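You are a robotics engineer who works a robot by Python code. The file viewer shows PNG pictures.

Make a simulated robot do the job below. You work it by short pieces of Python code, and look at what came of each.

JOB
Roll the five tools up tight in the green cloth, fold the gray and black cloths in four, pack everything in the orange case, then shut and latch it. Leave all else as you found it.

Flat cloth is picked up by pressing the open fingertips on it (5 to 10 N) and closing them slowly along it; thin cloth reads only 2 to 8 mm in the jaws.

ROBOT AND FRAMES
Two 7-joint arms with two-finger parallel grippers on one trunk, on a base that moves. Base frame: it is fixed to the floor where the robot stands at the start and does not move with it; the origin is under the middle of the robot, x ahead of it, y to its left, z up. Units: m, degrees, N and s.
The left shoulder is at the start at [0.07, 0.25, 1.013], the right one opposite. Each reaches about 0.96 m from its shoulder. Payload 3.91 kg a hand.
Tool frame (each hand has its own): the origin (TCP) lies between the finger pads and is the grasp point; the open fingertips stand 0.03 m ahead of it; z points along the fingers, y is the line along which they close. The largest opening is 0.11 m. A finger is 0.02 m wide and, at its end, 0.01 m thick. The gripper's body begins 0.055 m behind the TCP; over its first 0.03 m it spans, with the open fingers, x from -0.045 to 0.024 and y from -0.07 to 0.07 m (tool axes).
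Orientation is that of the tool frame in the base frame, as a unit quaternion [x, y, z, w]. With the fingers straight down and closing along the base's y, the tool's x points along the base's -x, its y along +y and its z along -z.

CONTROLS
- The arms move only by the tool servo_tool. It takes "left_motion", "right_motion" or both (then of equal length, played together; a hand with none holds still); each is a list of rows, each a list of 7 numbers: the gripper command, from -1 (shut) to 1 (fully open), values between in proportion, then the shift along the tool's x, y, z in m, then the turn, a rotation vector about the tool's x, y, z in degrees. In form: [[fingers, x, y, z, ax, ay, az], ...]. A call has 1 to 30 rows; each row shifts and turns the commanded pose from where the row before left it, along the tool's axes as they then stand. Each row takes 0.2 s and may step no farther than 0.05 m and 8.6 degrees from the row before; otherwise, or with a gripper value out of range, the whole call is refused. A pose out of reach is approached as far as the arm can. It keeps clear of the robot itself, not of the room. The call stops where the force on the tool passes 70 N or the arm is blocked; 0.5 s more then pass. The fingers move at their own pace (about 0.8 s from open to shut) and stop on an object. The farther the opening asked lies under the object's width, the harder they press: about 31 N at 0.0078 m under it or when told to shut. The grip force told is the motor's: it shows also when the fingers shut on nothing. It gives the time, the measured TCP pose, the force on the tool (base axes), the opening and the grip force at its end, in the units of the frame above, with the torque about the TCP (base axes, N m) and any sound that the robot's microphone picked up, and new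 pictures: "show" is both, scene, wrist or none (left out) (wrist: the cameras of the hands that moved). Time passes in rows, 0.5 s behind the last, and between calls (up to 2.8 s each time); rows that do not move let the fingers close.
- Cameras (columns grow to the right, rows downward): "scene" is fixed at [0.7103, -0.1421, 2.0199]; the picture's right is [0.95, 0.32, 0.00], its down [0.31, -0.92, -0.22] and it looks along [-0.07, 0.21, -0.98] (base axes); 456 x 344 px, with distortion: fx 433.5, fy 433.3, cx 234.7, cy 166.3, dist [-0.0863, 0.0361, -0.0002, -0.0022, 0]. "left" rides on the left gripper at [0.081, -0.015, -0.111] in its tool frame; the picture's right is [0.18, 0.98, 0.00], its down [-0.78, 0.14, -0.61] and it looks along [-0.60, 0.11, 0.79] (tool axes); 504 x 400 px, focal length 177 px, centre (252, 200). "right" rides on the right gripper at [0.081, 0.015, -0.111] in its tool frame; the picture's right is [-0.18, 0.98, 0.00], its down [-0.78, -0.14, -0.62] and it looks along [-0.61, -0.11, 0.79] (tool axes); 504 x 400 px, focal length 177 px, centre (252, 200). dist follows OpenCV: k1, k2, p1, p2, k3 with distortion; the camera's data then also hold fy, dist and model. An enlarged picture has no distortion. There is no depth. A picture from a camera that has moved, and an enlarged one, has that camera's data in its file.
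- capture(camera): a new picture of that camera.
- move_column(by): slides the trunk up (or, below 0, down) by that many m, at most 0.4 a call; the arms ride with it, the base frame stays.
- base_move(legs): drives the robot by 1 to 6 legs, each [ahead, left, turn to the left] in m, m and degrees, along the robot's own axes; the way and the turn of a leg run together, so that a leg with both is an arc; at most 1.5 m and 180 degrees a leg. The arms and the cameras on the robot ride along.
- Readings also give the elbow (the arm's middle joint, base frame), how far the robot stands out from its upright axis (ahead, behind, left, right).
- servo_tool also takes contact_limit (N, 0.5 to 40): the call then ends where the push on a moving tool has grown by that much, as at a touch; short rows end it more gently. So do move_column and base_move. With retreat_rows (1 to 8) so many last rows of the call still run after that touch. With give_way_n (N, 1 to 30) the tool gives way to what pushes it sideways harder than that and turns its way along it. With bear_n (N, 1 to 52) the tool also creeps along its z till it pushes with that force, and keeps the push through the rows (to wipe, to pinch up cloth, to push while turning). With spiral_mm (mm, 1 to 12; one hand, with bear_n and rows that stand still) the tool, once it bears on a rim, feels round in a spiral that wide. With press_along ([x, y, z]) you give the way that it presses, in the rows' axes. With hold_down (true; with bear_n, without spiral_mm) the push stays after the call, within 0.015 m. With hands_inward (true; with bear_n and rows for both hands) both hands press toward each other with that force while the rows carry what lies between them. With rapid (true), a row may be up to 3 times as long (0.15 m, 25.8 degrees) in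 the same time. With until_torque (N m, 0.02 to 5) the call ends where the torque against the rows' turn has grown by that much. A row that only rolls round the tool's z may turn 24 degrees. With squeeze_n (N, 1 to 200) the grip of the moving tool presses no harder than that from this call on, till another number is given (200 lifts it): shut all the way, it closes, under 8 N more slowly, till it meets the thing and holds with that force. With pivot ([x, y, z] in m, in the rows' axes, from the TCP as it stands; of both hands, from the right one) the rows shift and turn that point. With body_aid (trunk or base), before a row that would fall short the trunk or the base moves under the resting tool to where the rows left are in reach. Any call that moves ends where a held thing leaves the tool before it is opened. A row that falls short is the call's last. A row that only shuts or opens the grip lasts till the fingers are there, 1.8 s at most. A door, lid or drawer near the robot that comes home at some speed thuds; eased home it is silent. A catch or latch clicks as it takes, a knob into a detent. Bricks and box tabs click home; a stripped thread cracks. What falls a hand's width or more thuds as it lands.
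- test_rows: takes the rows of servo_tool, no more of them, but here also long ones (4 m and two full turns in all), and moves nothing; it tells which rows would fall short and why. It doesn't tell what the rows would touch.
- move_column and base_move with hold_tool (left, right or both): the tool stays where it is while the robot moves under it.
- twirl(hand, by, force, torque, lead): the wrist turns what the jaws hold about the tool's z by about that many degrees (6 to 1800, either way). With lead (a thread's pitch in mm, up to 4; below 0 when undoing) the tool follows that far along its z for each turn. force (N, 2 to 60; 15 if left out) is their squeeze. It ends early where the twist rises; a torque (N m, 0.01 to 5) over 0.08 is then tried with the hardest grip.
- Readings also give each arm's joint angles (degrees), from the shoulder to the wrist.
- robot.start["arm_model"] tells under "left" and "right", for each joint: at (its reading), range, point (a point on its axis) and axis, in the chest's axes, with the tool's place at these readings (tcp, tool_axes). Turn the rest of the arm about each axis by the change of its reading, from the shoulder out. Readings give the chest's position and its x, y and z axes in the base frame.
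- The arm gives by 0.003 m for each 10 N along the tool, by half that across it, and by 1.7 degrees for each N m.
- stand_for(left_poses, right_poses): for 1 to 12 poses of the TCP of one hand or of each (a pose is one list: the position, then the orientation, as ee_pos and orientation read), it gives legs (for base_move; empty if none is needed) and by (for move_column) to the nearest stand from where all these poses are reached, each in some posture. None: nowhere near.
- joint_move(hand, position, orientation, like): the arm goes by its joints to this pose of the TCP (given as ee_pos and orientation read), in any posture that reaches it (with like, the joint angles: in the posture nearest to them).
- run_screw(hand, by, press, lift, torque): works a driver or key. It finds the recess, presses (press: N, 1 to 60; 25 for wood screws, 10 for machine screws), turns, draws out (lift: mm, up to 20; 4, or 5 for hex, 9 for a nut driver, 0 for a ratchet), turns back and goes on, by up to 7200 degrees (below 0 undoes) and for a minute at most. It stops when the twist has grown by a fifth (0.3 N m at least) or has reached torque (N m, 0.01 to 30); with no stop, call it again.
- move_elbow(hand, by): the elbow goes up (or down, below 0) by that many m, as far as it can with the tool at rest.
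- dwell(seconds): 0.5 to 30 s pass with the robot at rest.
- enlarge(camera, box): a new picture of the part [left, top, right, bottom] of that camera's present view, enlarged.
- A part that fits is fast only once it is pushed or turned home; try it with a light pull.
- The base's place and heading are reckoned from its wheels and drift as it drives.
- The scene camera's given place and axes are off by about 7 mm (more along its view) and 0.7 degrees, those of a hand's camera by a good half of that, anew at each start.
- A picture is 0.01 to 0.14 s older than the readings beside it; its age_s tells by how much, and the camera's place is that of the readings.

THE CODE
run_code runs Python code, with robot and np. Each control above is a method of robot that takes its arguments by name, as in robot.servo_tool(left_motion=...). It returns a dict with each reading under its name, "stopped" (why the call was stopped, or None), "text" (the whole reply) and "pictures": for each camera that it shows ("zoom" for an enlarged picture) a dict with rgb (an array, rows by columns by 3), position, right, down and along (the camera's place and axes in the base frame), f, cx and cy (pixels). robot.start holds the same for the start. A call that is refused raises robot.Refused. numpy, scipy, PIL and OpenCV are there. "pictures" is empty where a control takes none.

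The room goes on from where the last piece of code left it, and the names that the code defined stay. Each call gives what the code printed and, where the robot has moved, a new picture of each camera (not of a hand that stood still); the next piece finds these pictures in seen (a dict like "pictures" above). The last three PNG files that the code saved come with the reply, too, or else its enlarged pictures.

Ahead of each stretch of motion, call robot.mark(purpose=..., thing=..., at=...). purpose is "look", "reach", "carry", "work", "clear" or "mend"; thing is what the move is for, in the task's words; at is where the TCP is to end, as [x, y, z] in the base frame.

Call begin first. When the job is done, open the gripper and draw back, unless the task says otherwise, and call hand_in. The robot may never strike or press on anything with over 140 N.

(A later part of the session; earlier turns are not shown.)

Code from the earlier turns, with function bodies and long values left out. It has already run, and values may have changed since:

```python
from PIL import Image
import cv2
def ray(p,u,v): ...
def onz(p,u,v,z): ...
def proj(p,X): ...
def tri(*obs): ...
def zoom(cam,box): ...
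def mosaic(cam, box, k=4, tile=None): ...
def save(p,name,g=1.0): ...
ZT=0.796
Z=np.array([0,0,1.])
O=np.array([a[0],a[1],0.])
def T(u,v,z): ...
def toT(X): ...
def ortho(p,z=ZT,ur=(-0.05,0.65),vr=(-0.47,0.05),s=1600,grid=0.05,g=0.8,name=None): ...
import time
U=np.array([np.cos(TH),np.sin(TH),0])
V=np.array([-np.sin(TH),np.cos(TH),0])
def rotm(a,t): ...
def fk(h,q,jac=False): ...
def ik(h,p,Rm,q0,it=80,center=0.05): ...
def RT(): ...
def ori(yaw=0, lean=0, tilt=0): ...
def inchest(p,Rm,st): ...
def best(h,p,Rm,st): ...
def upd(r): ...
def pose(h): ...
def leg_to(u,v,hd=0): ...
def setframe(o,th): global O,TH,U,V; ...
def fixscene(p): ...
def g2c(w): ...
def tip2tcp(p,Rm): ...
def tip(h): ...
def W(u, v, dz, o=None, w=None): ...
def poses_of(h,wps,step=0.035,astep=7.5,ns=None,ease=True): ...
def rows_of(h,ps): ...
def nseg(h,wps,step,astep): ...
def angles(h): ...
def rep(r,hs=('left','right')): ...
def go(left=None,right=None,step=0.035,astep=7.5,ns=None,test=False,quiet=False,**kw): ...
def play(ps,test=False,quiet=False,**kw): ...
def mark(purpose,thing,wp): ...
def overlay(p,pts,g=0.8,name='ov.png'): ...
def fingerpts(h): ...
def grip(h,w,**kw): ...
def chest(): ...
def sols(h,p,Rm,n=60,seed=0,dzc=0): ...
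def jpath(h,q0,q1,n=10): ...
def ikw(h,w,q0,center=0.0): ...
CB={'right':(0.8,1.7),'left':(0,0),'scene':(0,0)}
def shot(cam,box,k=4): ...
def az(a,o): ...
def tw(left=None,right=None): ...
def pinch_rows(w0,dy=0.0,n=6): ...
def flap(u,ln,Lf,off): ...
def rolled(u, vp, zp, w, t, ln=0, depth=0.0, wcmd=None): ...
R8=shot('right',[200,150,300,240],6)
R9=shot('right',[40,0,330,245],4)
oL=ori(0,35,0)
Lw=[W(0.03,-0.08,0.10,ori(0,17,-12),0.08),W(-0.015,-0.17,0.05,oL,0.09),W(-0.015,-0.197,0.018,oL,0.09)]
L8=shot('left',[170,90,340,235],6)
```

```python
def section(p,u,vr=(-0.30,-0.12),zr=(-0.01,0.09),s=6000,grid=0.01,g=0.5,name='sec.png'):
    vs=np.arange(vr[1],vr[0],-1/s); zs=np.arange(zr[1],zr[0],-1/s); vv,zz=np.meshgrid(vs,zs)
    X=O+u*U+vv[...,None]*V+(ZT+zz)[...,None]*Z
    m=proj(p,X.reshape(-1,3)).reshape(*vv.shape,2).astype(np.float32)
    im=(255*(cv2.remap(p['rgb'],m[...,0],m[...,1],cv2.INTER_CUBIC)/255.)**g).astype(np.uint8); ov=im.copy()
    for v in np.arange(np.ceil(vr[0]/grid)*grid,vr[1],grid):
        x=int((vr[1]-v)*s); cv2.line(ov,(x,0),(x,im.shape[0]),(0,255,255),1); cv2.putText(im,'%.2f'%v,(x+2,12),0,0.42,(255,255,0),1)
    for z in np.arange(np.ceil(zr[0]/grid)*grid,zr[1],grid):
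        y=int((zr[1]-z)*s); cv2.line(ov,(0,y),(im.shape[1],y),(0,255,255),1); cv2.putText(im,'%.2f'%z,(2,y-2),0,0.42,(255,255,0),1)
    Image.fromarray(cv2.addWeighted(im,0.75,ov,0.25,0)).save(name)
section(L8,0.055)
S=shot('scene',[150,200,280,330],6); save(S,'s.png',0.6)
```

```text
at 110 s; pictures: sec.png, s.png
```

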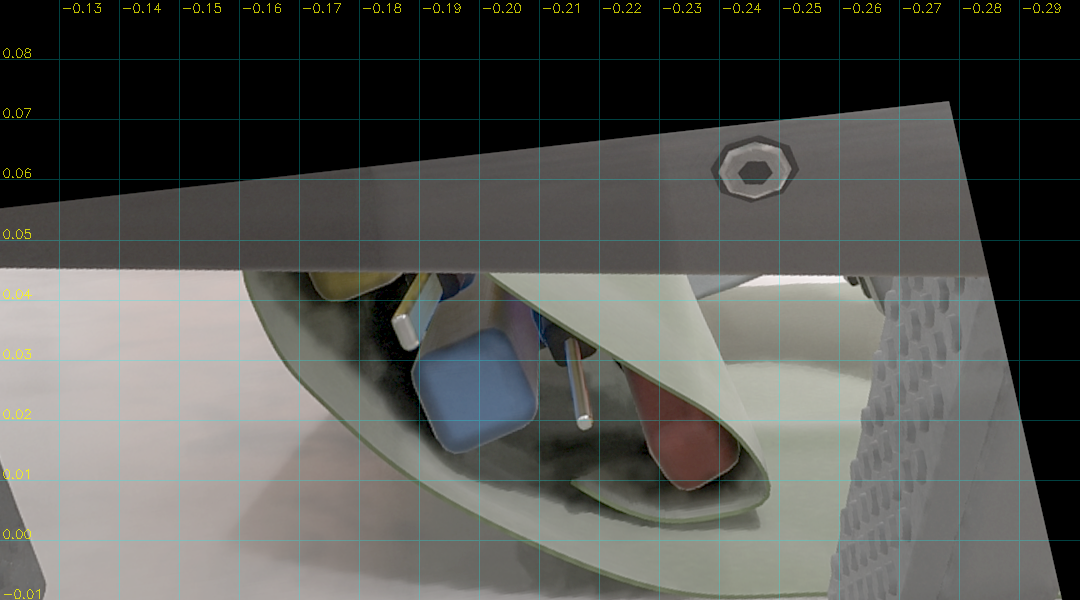

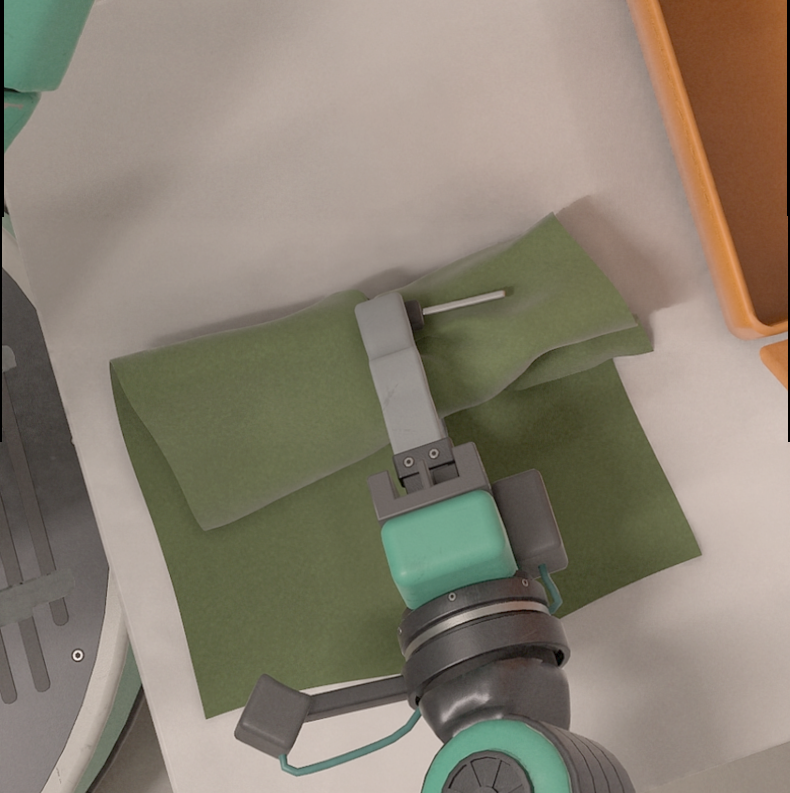

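```python
w=0.0465
Rw=[rolled(0.152,v,z,w,t) for t,v,z in[(60,-0.1955,0.0135),(50,-0.193,0.0125),(35,-0.188,0.011),(20,-0.183,0.009),(6,-0.179,0.0068),(0,-0.178,0.0058)]]
mark('mend','tools in the green cloth',Rw[-1])
r=go(right=Rw,astep=5)
L8=shot('left',[170,110,360,235],6); section(L8,0.055,vr=(-0.27,-0.09))
R8=shot('right',[120,0,400,245],4); save(R8,'r.png',0.6)
S=shot('scene',[150,200,280,330],6); save(S,'s.png',0.6)
```

```text
t 113.5 stopped: None
  right tip [ 0.1513 -0.1541] dz 0.0075 z [ 0.    0.01 -1.  ] y [0.   1.   0.01] w 0.0465 gf 9.9 F [-0.5  0.7  2.1] q [71, 16, -96, 98, 70, -82, 84] elb [ 0.09 -0.52  1.09]
  > right joints allow a turn about the tool's z of: [110.0, -260.0]
at 135 s; pictures: scene, right, sec.png, r.png, s.png
```

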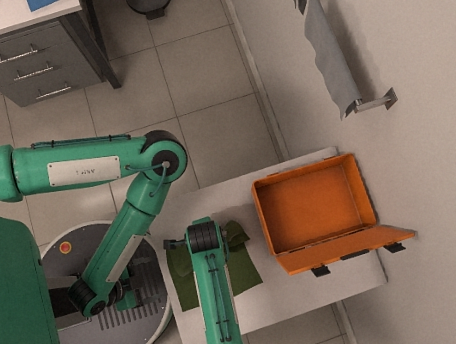

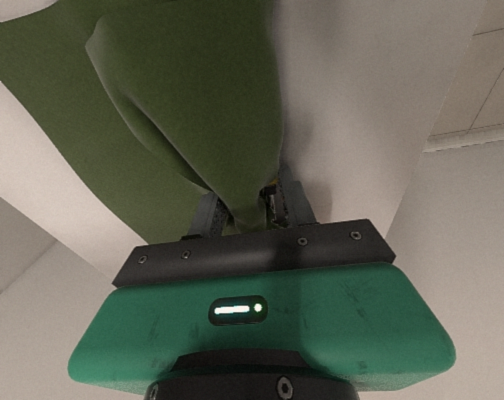

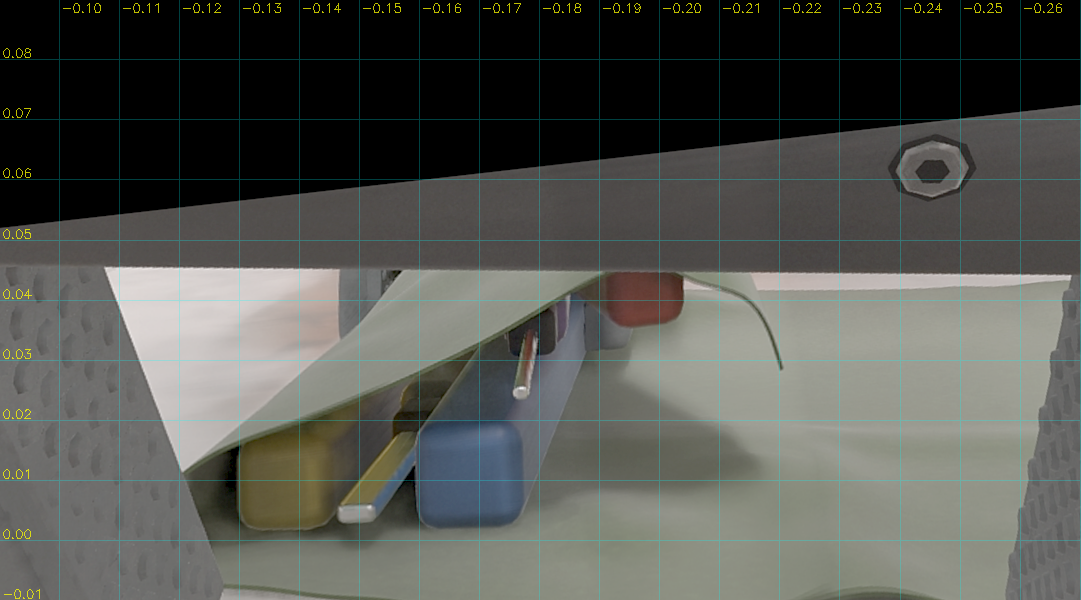

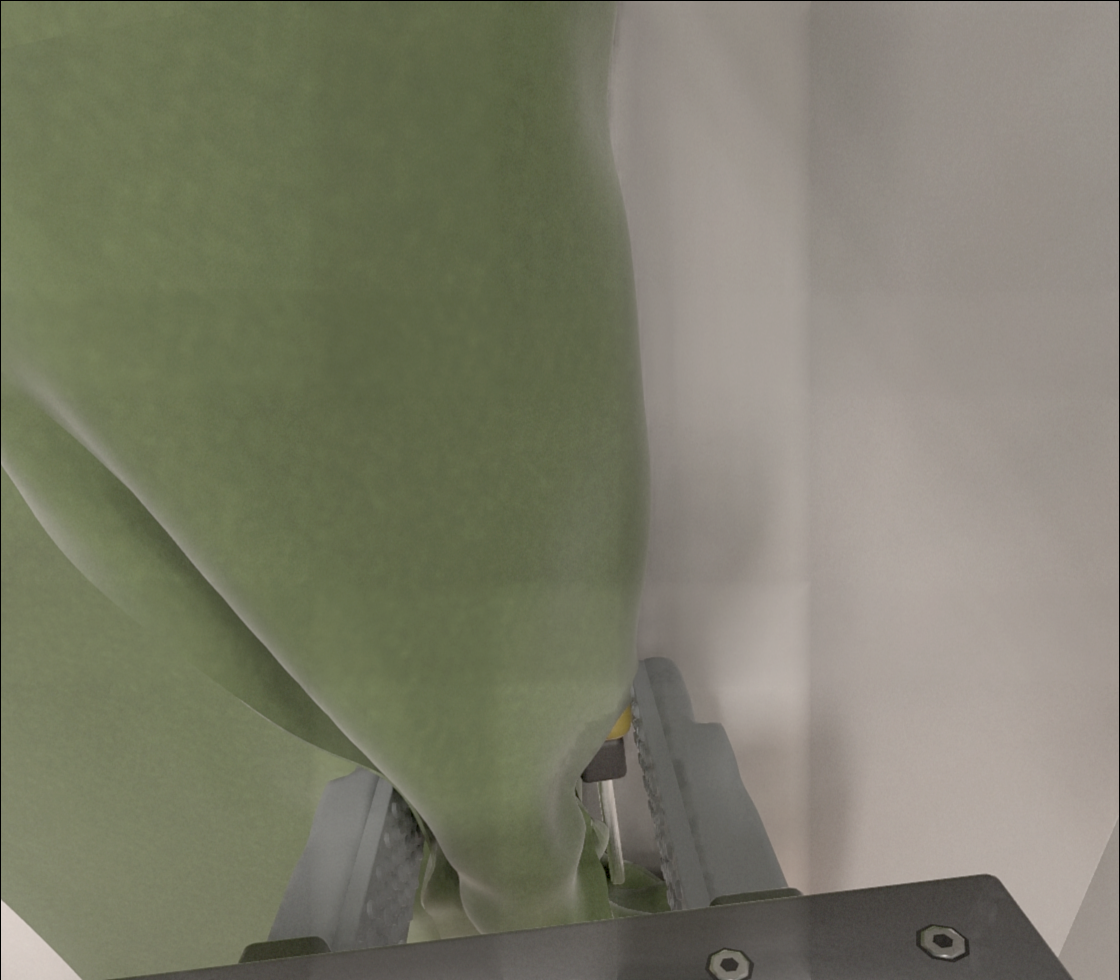

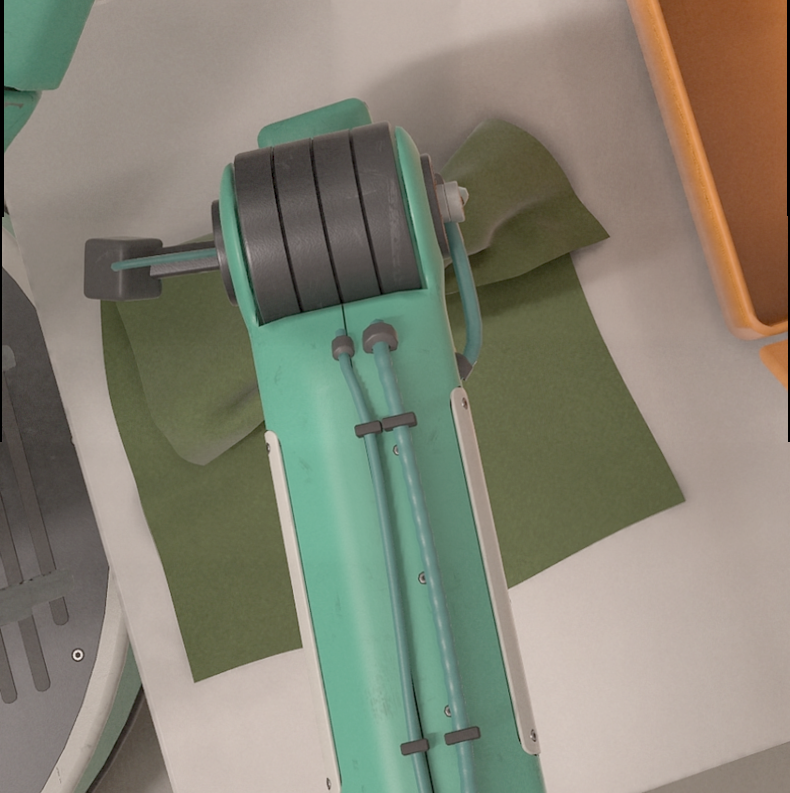

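```python
r=go(right=[W(0.1513,-0.154,0.0075,ori(),0.066)],ns=[3],quiet=True)
r=go(right=[W(0.1513,-0.154,0.04,ori(),0.07),W(0.18,-0.13,0.09,ori(0,0,-5),0.07)],step=[0.01,0.025])
def z1(cam,box):
    p=zoom(cam,box)
    if cam=='scene': return fixscene(p)
    k=p['f']/177.3; p['cx']+=CB[cam][0]*k; p['cy']+=CB[cam][1]*k; return p
def big(p,name,g=0.6,k=2): save(cv2.resize(p['rgb'],None,fx=k,fy=k,interpolation=cv2.INTER_CUBIC),name,g)
t=time.time()
L8=z1('left',[195,150,295,230]); section(L8,0.055,vr=(-0.27,-0.09))
R8=z1('right',[110,20,350,220]); big(R8,'r.png')
print(robot.capture(camera='scene').get('clock'))
```

```text
t 142.4 stopped: None
  right tip [ 0.1792 -0.1298] dz 0.0897 z [ 0.   -0.09 -1.  ] y [ 0.    1.   -0.09] w 0.0687 gf 0.0 F [-0.3 -0.4  0.1] q [79, 10, -92, 94, 78, -91, 84] elb [ 0.11 -0.47  1.13]
  > right joints allow a turn about the tool's z of: [100.0, -250.0]
None
at 142 s; pictures: scene, right, sec.png, r.png
```

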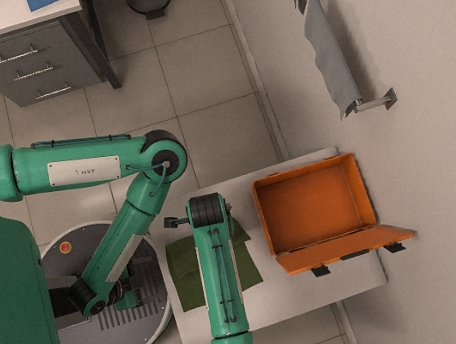

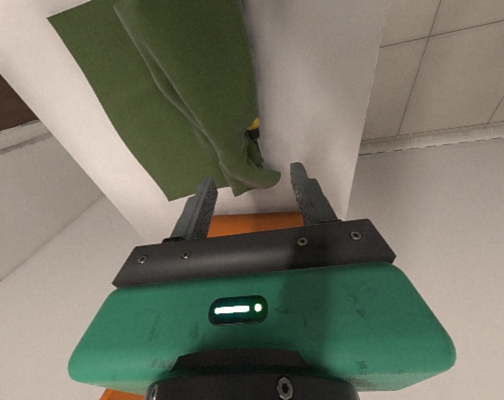

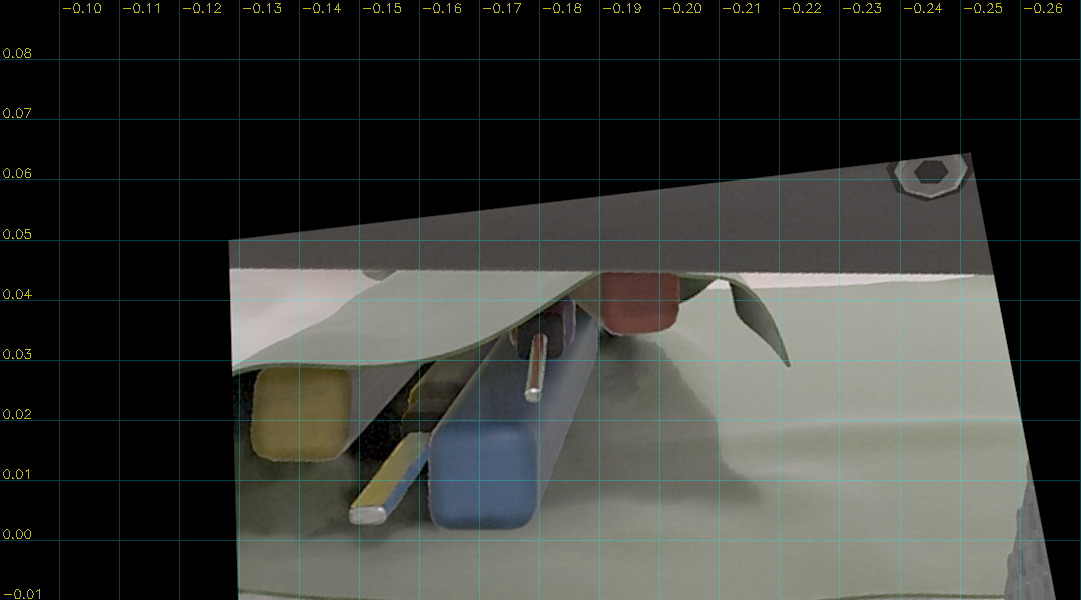

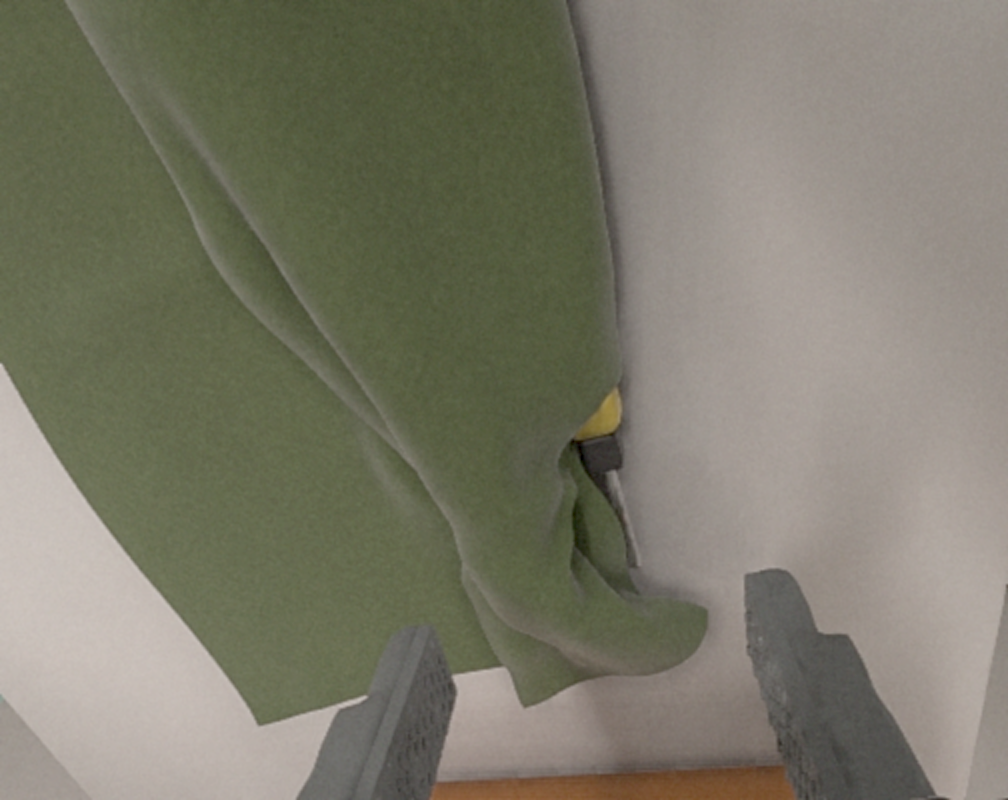

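```python
R8=z1('right',[205,110,295,200]); big(R8,'r.png',0.55)
R9=z1('right',[30,0,330,215]); 
ortho(R9,z=ZT+0.02,name='o3.png',ur=(0.0,0.3),vr=(-0.33,-0.08),s=3500,grid=0.02,g=0.6)
L9=z1('left',[150,140,330,240]); big(L9,'l.png',0.5)
```

```text
at 142 s; pictures: r.png, o3.png, l.png
```

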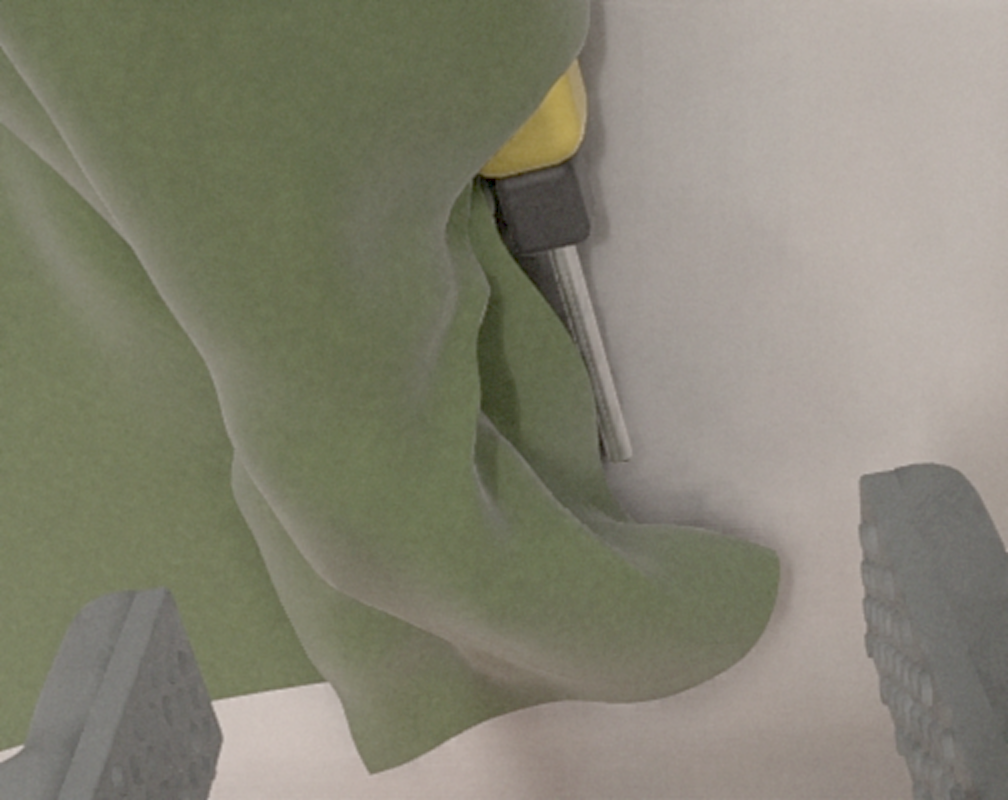

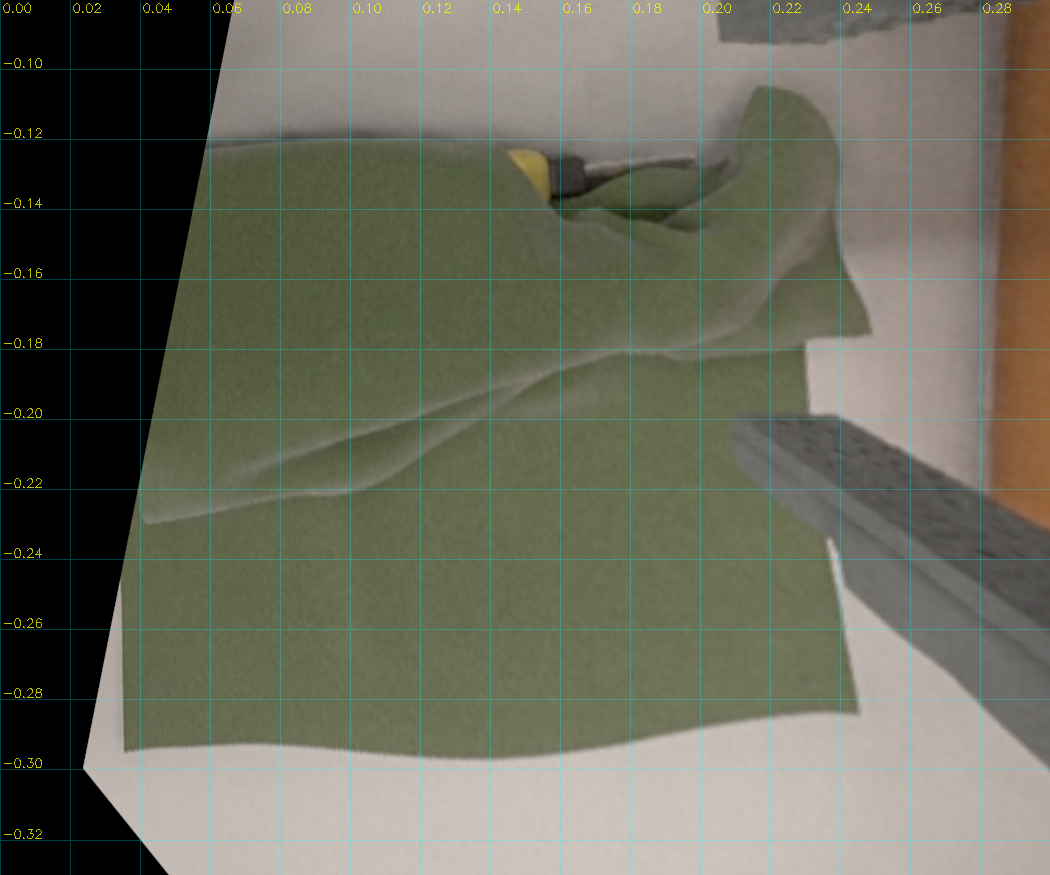

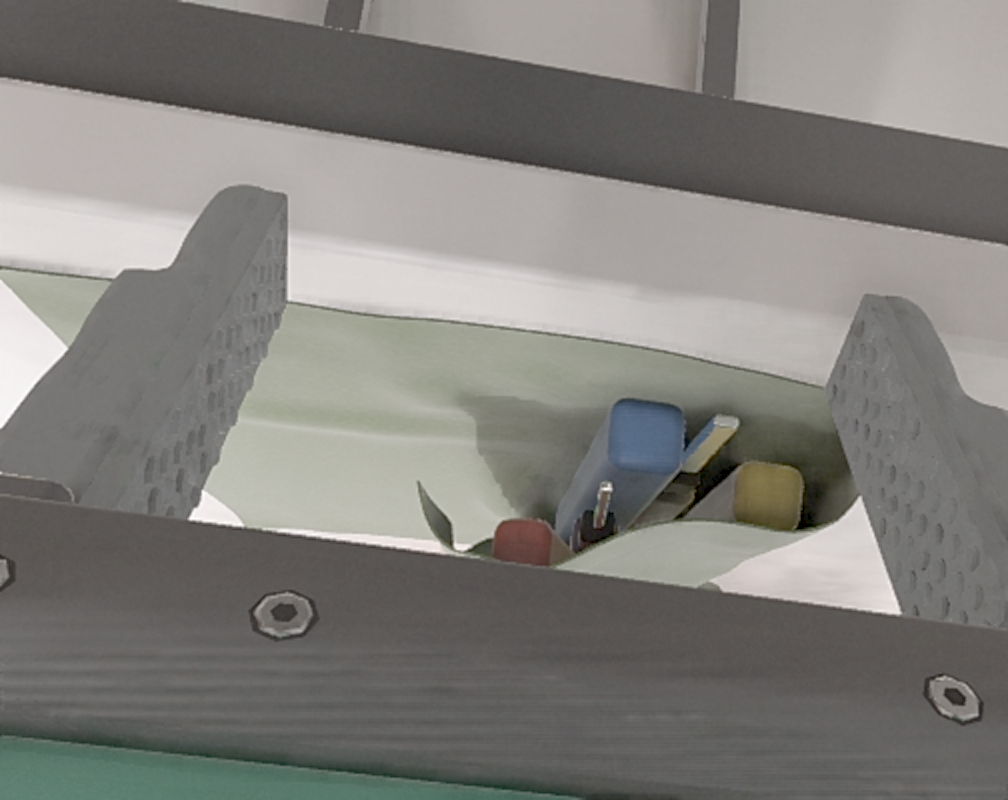

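```python
o60=ori(0,0,58)
Lw=[W(-0.02,-0.17,0.06,ori(0,28,0),0.07),W(0.0,-0.02,0.13,ori(0,12,-15),0.05),W(0.06,0.08,0.15,ori(0,0,-30),0.04)]
Rw=[W(0.175,-0.15,0.095,ori(0,0,3),0.06),W(0.13,-0.24,0.10,ori(0,0,35),0.04),W(0.062,-0.25,0.057,o60,0.034)]
t=go(Lw,Rw,test=True)
if 'fall short' not in t['text']:
    mark('mend','flap of the green cloth',W(0.062,-0.211,0.034,o60))
    r=go(Lw,Rw)
    R8=shot('right',[150,40,370,235],4); overlay(R8,fingerpts('right'),0.6)
    S=shot('scene',[150,200,280,320],5); ortho(S,z=ZT+0.03,name='o3.png',ur=(0.0,0.3),vr=(-0.33,-0.08),s=3500,grid=0.02,g=0.6)
```

```text
12 rows: left hand would fall short: row 5, 6, 7, 8, 9, 10, 11, 12 (row 5: joint 4 at its end (1 is at the shoulder); short by 0.024 m and 3.0 degrees; another posture of the arm reaches the last pose; with body_aid the robot looks for a place from which the rows are in reach)
at 142 s; pictures: scene
```

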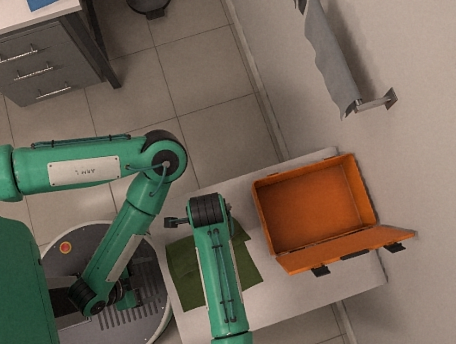

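```python
Lw=[W(-0.01,-0.16,0.055,ori(0,24,0),0.07),W(0.055,-0.02,0.085,ori(0,5,-15),0.05),W(0.11,0.07,0.11,ori(0,0,-30),0.04)]
t=go(Lw,Rw,test=True)
if 'fall short' not in t['text']:
    mark('mend','flap of the green cloth',W(0.062,-0.211,0.034,o60))
    r=go(Lw,Rw)
    R8=shot('right',[150,40,370,235],4); overlay(R8,fingerpts('right'),0.6)
    S=shot('scene',[150,200,280,320],5); ortho(S,z=ZT+0.03,name='o3.png',ur=(0.0,0.3),vr=(-0.33,-0.08),s=3500,grid=0.02,g=0.6)
```

```text
11 rows: every row is in reach
t 145.1 stopped: None
  left tip [0.1109 0.0705] dz 0.1091 z [-0.   -0.51 -0.86] y [-0.    0.86 -0.51] w 0.039 gf 0.0 F [0.1 0.2 0. ] q [97, 70, -118, 122, -76, 48, -140] elb [-0.12  0.45  1.22]
  right tip [ 0.0626 -0.2499] dz 0.0568 z [ 0.    0.85 -0.53] y [-0.    0.53  0.85] w 0.0336 gf 0.0 F [-0.6  0.3  0.5] q [43, 58, -77, 121, 100, -33, 35] elb [-0.12 -0.75  1.05]
  > left joints allow a turn about the tool's z of: [30.0, -320.0]
  > right joints allow a turn about the tool's z of: [190.0, -210.0]
at 145 s; pictures: scene, right, left, ov.png, o3.png
```

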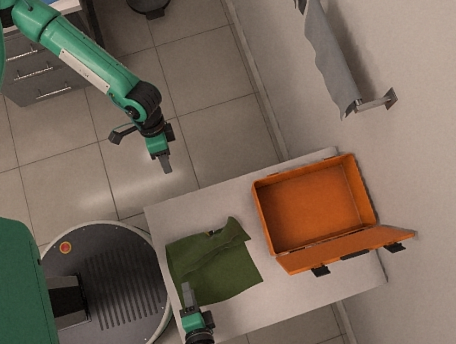

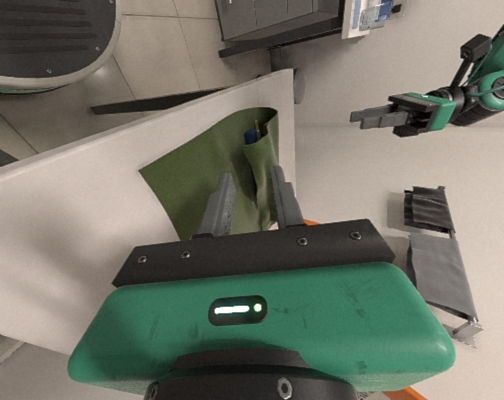

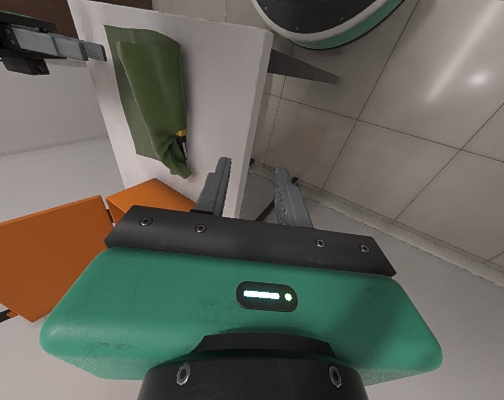

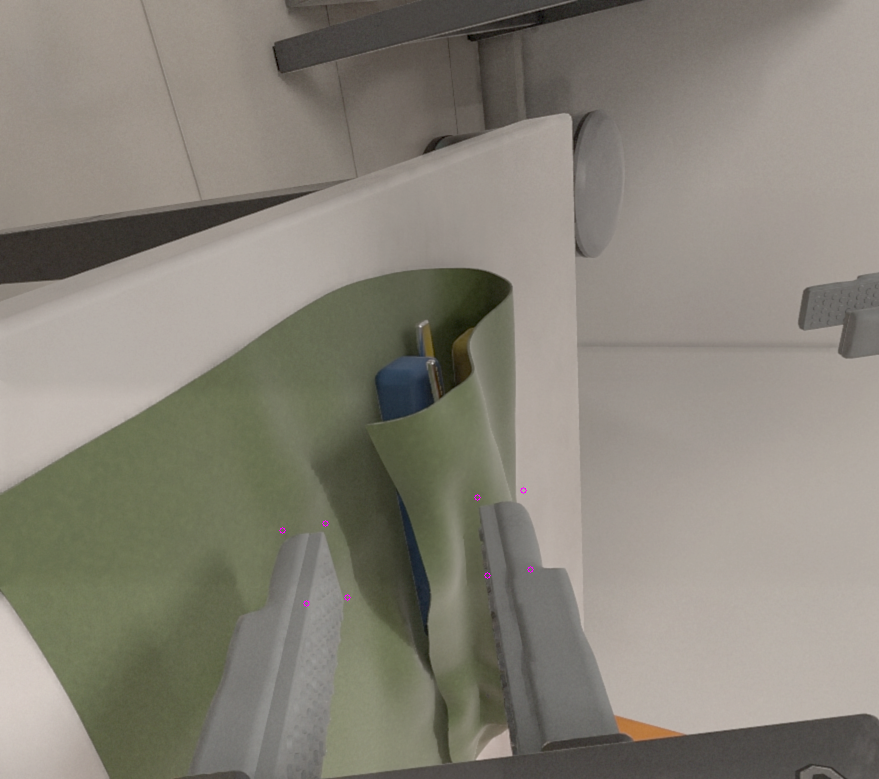

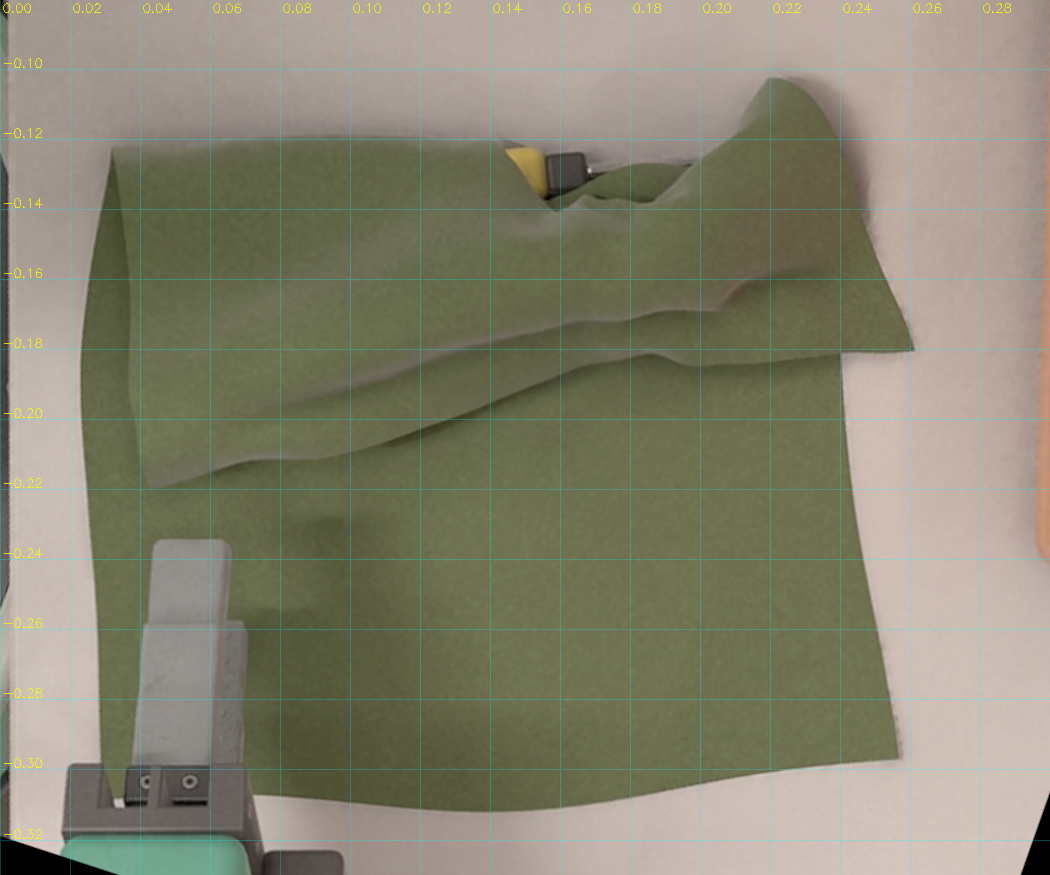

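```python
def sp(S,u,v,dz): return (S,*proj(S,T(u,v,ZT+dz))[0])
def tt(*o):
    X,e=tri(*o); return (toT(X)-[0,0,ZT]).round(4),e
print(tt((R8,368,425),sp(S,0.042,-0.22,0.03)))
section(R8,0.045,vr=(-0.27,-0.11))
```

```text
(array([ 0.0442, -0.2212,  0.0309]), [0.0023, 0.0023])
at 145 s; pictures: sec.png
```

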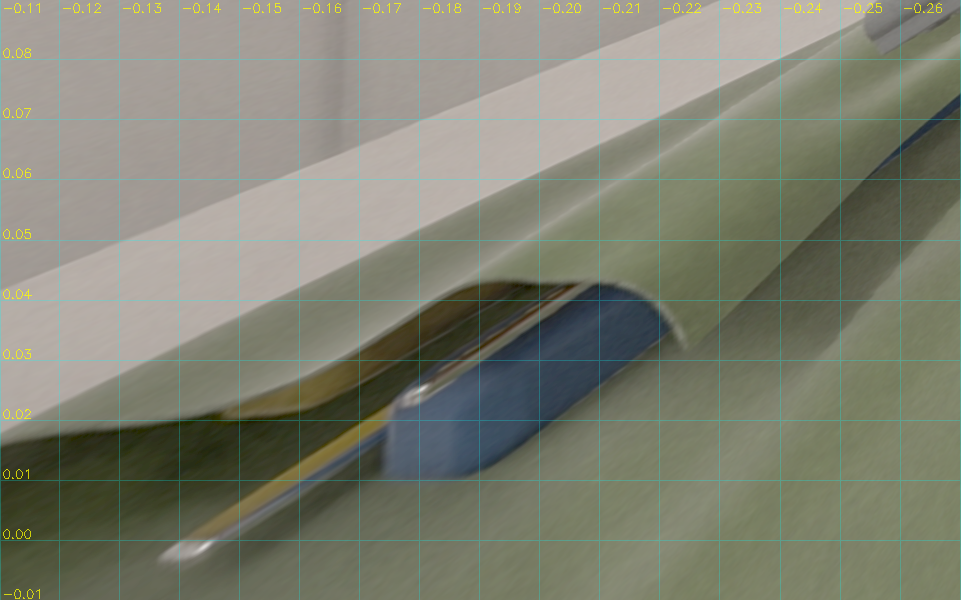

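```python
r=go(right=[W(0.051,-0.232,0.044,o60,0.036),W(0.05,-0.207,0.035,o60,0.036)],step=0.01,quiet=True)
r=go(right=[W(0.05,-0.207,0.035,o60,0.012)],ns=[3],quiet=True)
r=grip('right',0.0,squeeze_n=20)
R8=shot('right',[190,90,310,220],6); save(R8,'r.png',0.6)
```

```text
t 148.8 stopped: None
  right tip [ 0.0496 -0.2073] dz 0.0350 z [ 0.    0.85 -0.53] y [0.01 0.53 0.85] w 0.0018 gf 22.4 F [-0.3  0.2 -0.1] q [43, 52, -80, 121, 88, -30, 45] elb [-0.1  -0.73  1.02]
  > right joints allow a turn about the tool's z of: [120.0, -210.0]
at 149 s; pictures: scene, right, r.png
```

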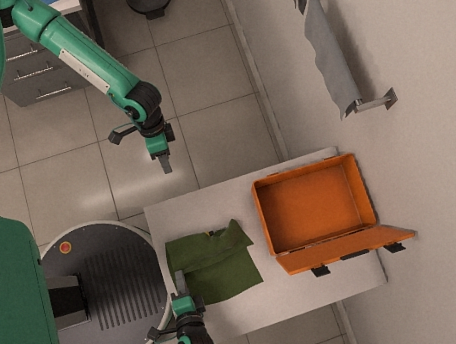

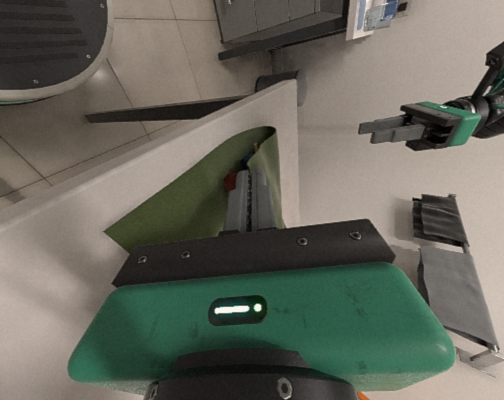

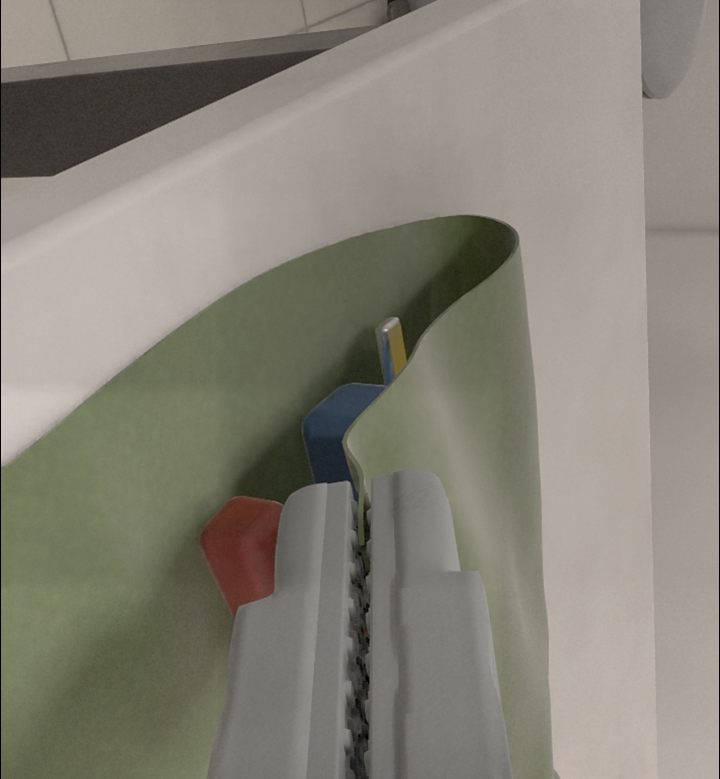

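```python
Rw=[W(0.05,-0.20,0.06,ori(0,0,50),0),W(0.052,-0.165,0.092,ori(0,0,35),0),W(0.054,-0.115,0.098,ori(0,0,18),0),W(0.054,-0.07,0.075,ori(0,0,3),0),W(0.052,-0.042,0.035,ori(0,0,-8),0)]
Lw=[W(0.12,0.075,0.115,ori(0,0,-30)),W(0.14,0.08,0.12,ori(0,0,-30)),W(0.17,0.09,0.125,ori(0,0,-30)),W(0.2,0.09,0.125,ori(0,0,-30)),W(0.22,0.09,0.125,ori(0,0,-30))]
t=go(Lw,Rw,step=0.016,test=True)
if 'fall short' not in t['text']:
    r=go(Lw,Rw,step=0.016)
    R8=z1('right',[0,40,300,250]); big(R8,'r.png')
    L8=z1('left',[40,0,240,200]); big(L8,'l.png')
    S=z1('scene',[150,195,280,315]); big(S,'s.png')
```

```text
18 rows: every row is in reach
t 153.5 stopped: None
  left tip [0.2198 0.09  ] dz 0.1246 z [-0.   -0.5  -0.87] y [-0.    0.87 -0.5 ] w 0.039 gf 0.1 F [-0.1  0.2 -0.1] q [97, 61, -115, 103, -64, 54, -151] elb [-0.06  0.42  1.23]
  right tip [ 0.0515 -0.0421] dz 0.0361 z [ 0.01 -0.14 -0.99] y [-0.    0.99 -0.14] w 0.0018 gf 18.4 F [-0.1 -0.3  0.2] q [69, -3, -96, 96, 70, -96, 101] elb [ 0.1  -0.38  1.07]
  > left joints allow a turn about the tool's z of: [20.0, -330.0]
  > right joints allow a turn about the tool's z of: [80.0, -270.0]
at 154 s; pictures: scene, right, left, r.png, l.png, s.png
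```

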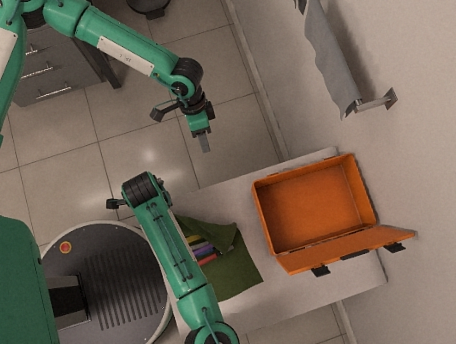

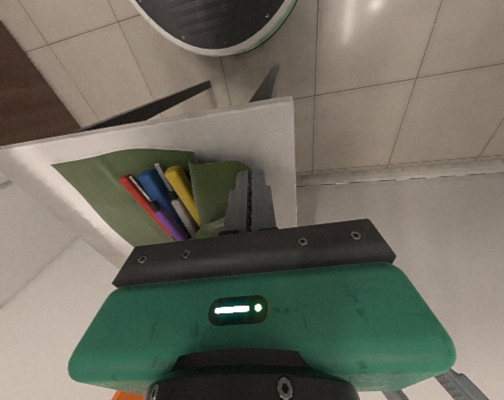

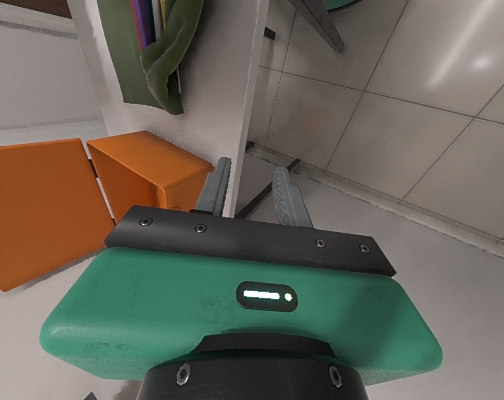

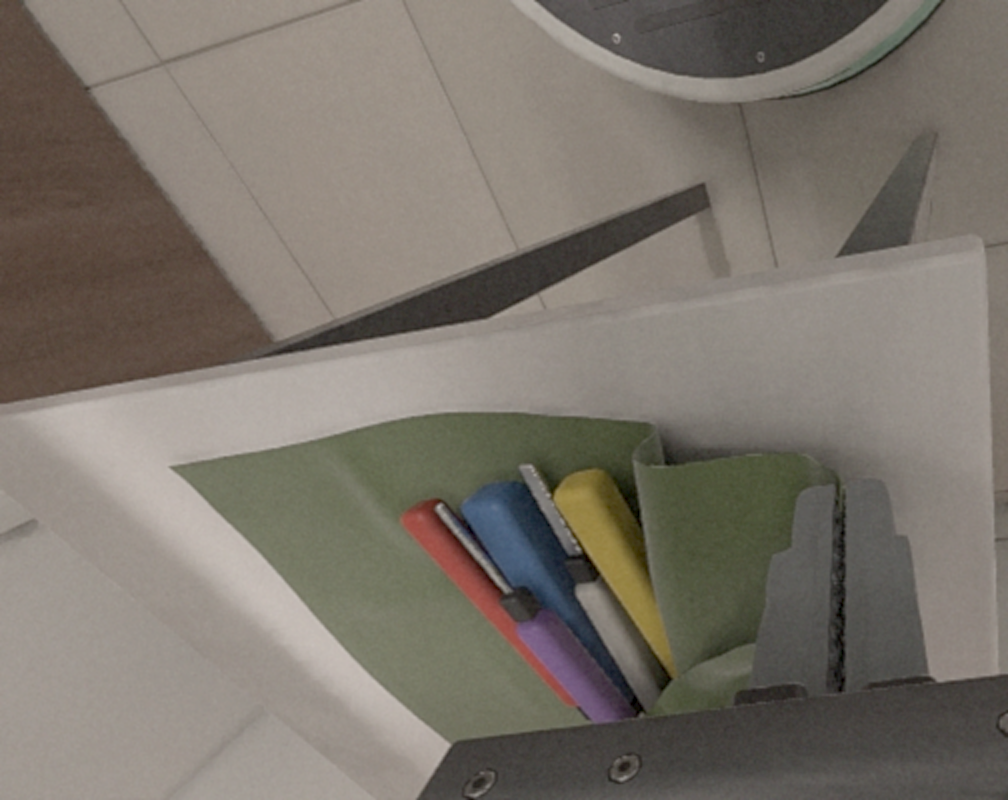

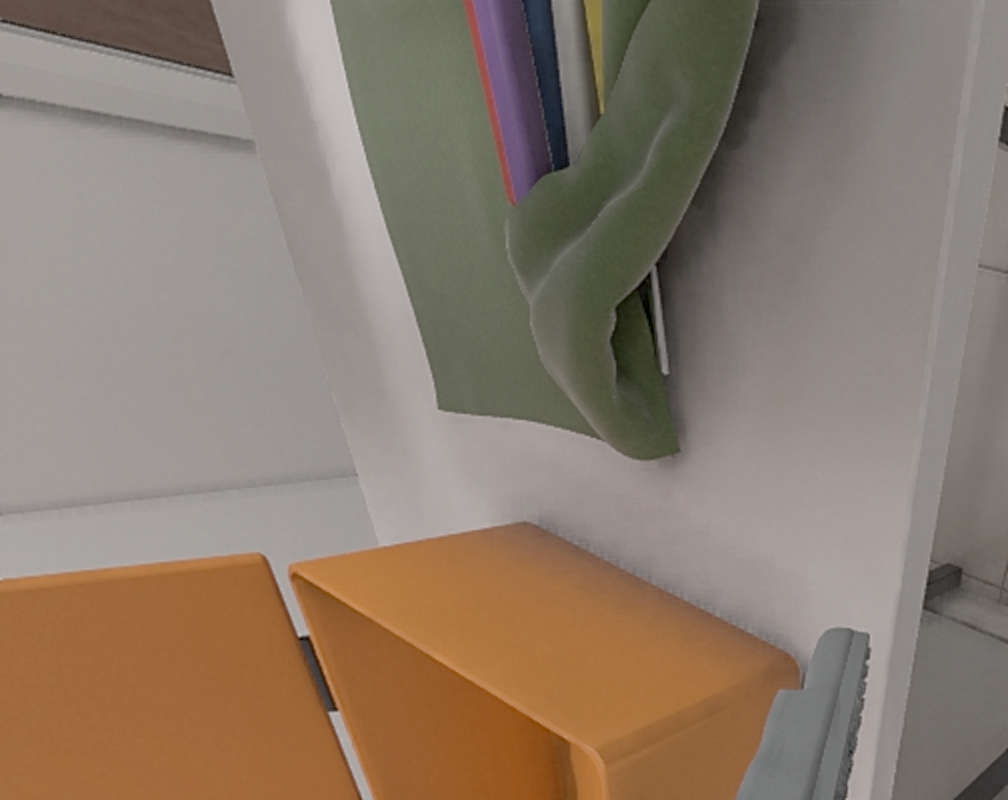

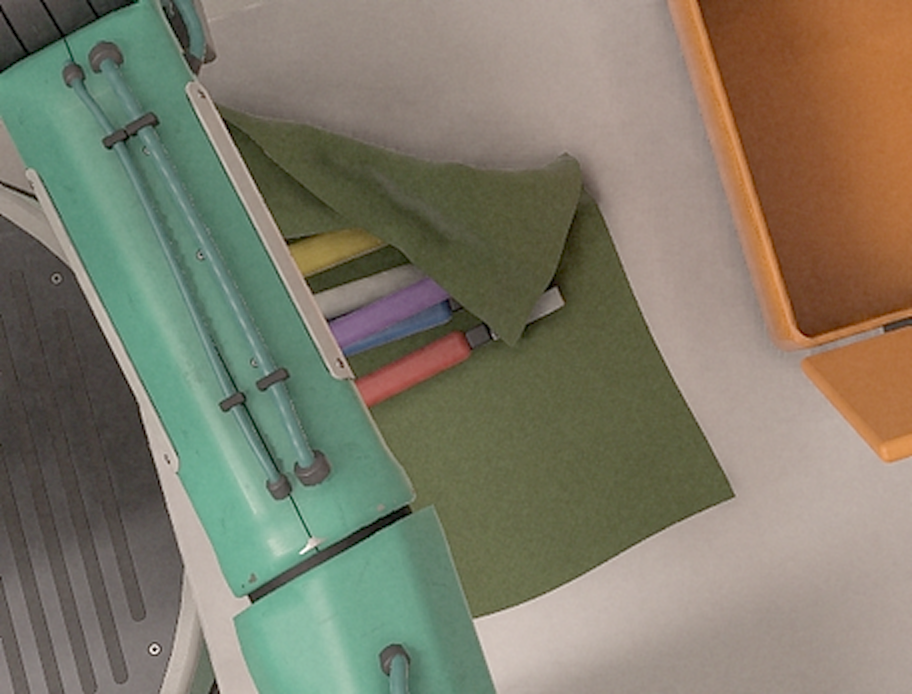

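```python
S=shot('scene',[170,205,270,290],6); ortho(S,z=ZT+0.02,name='o3.png',ur=(0.0,0.3),vr=(-0.30,-0.04),s=3500,grid=0.02,g=0.6)
L8=shot('left',[120,0,220,125],6); save(L8,'l.png',0.55)
R8=shot('right',[100,140,260,250],6); save(R8,'r.png',0.55)
```

```text
at 154 s; pictures: o3.png, l.png, r.png
```

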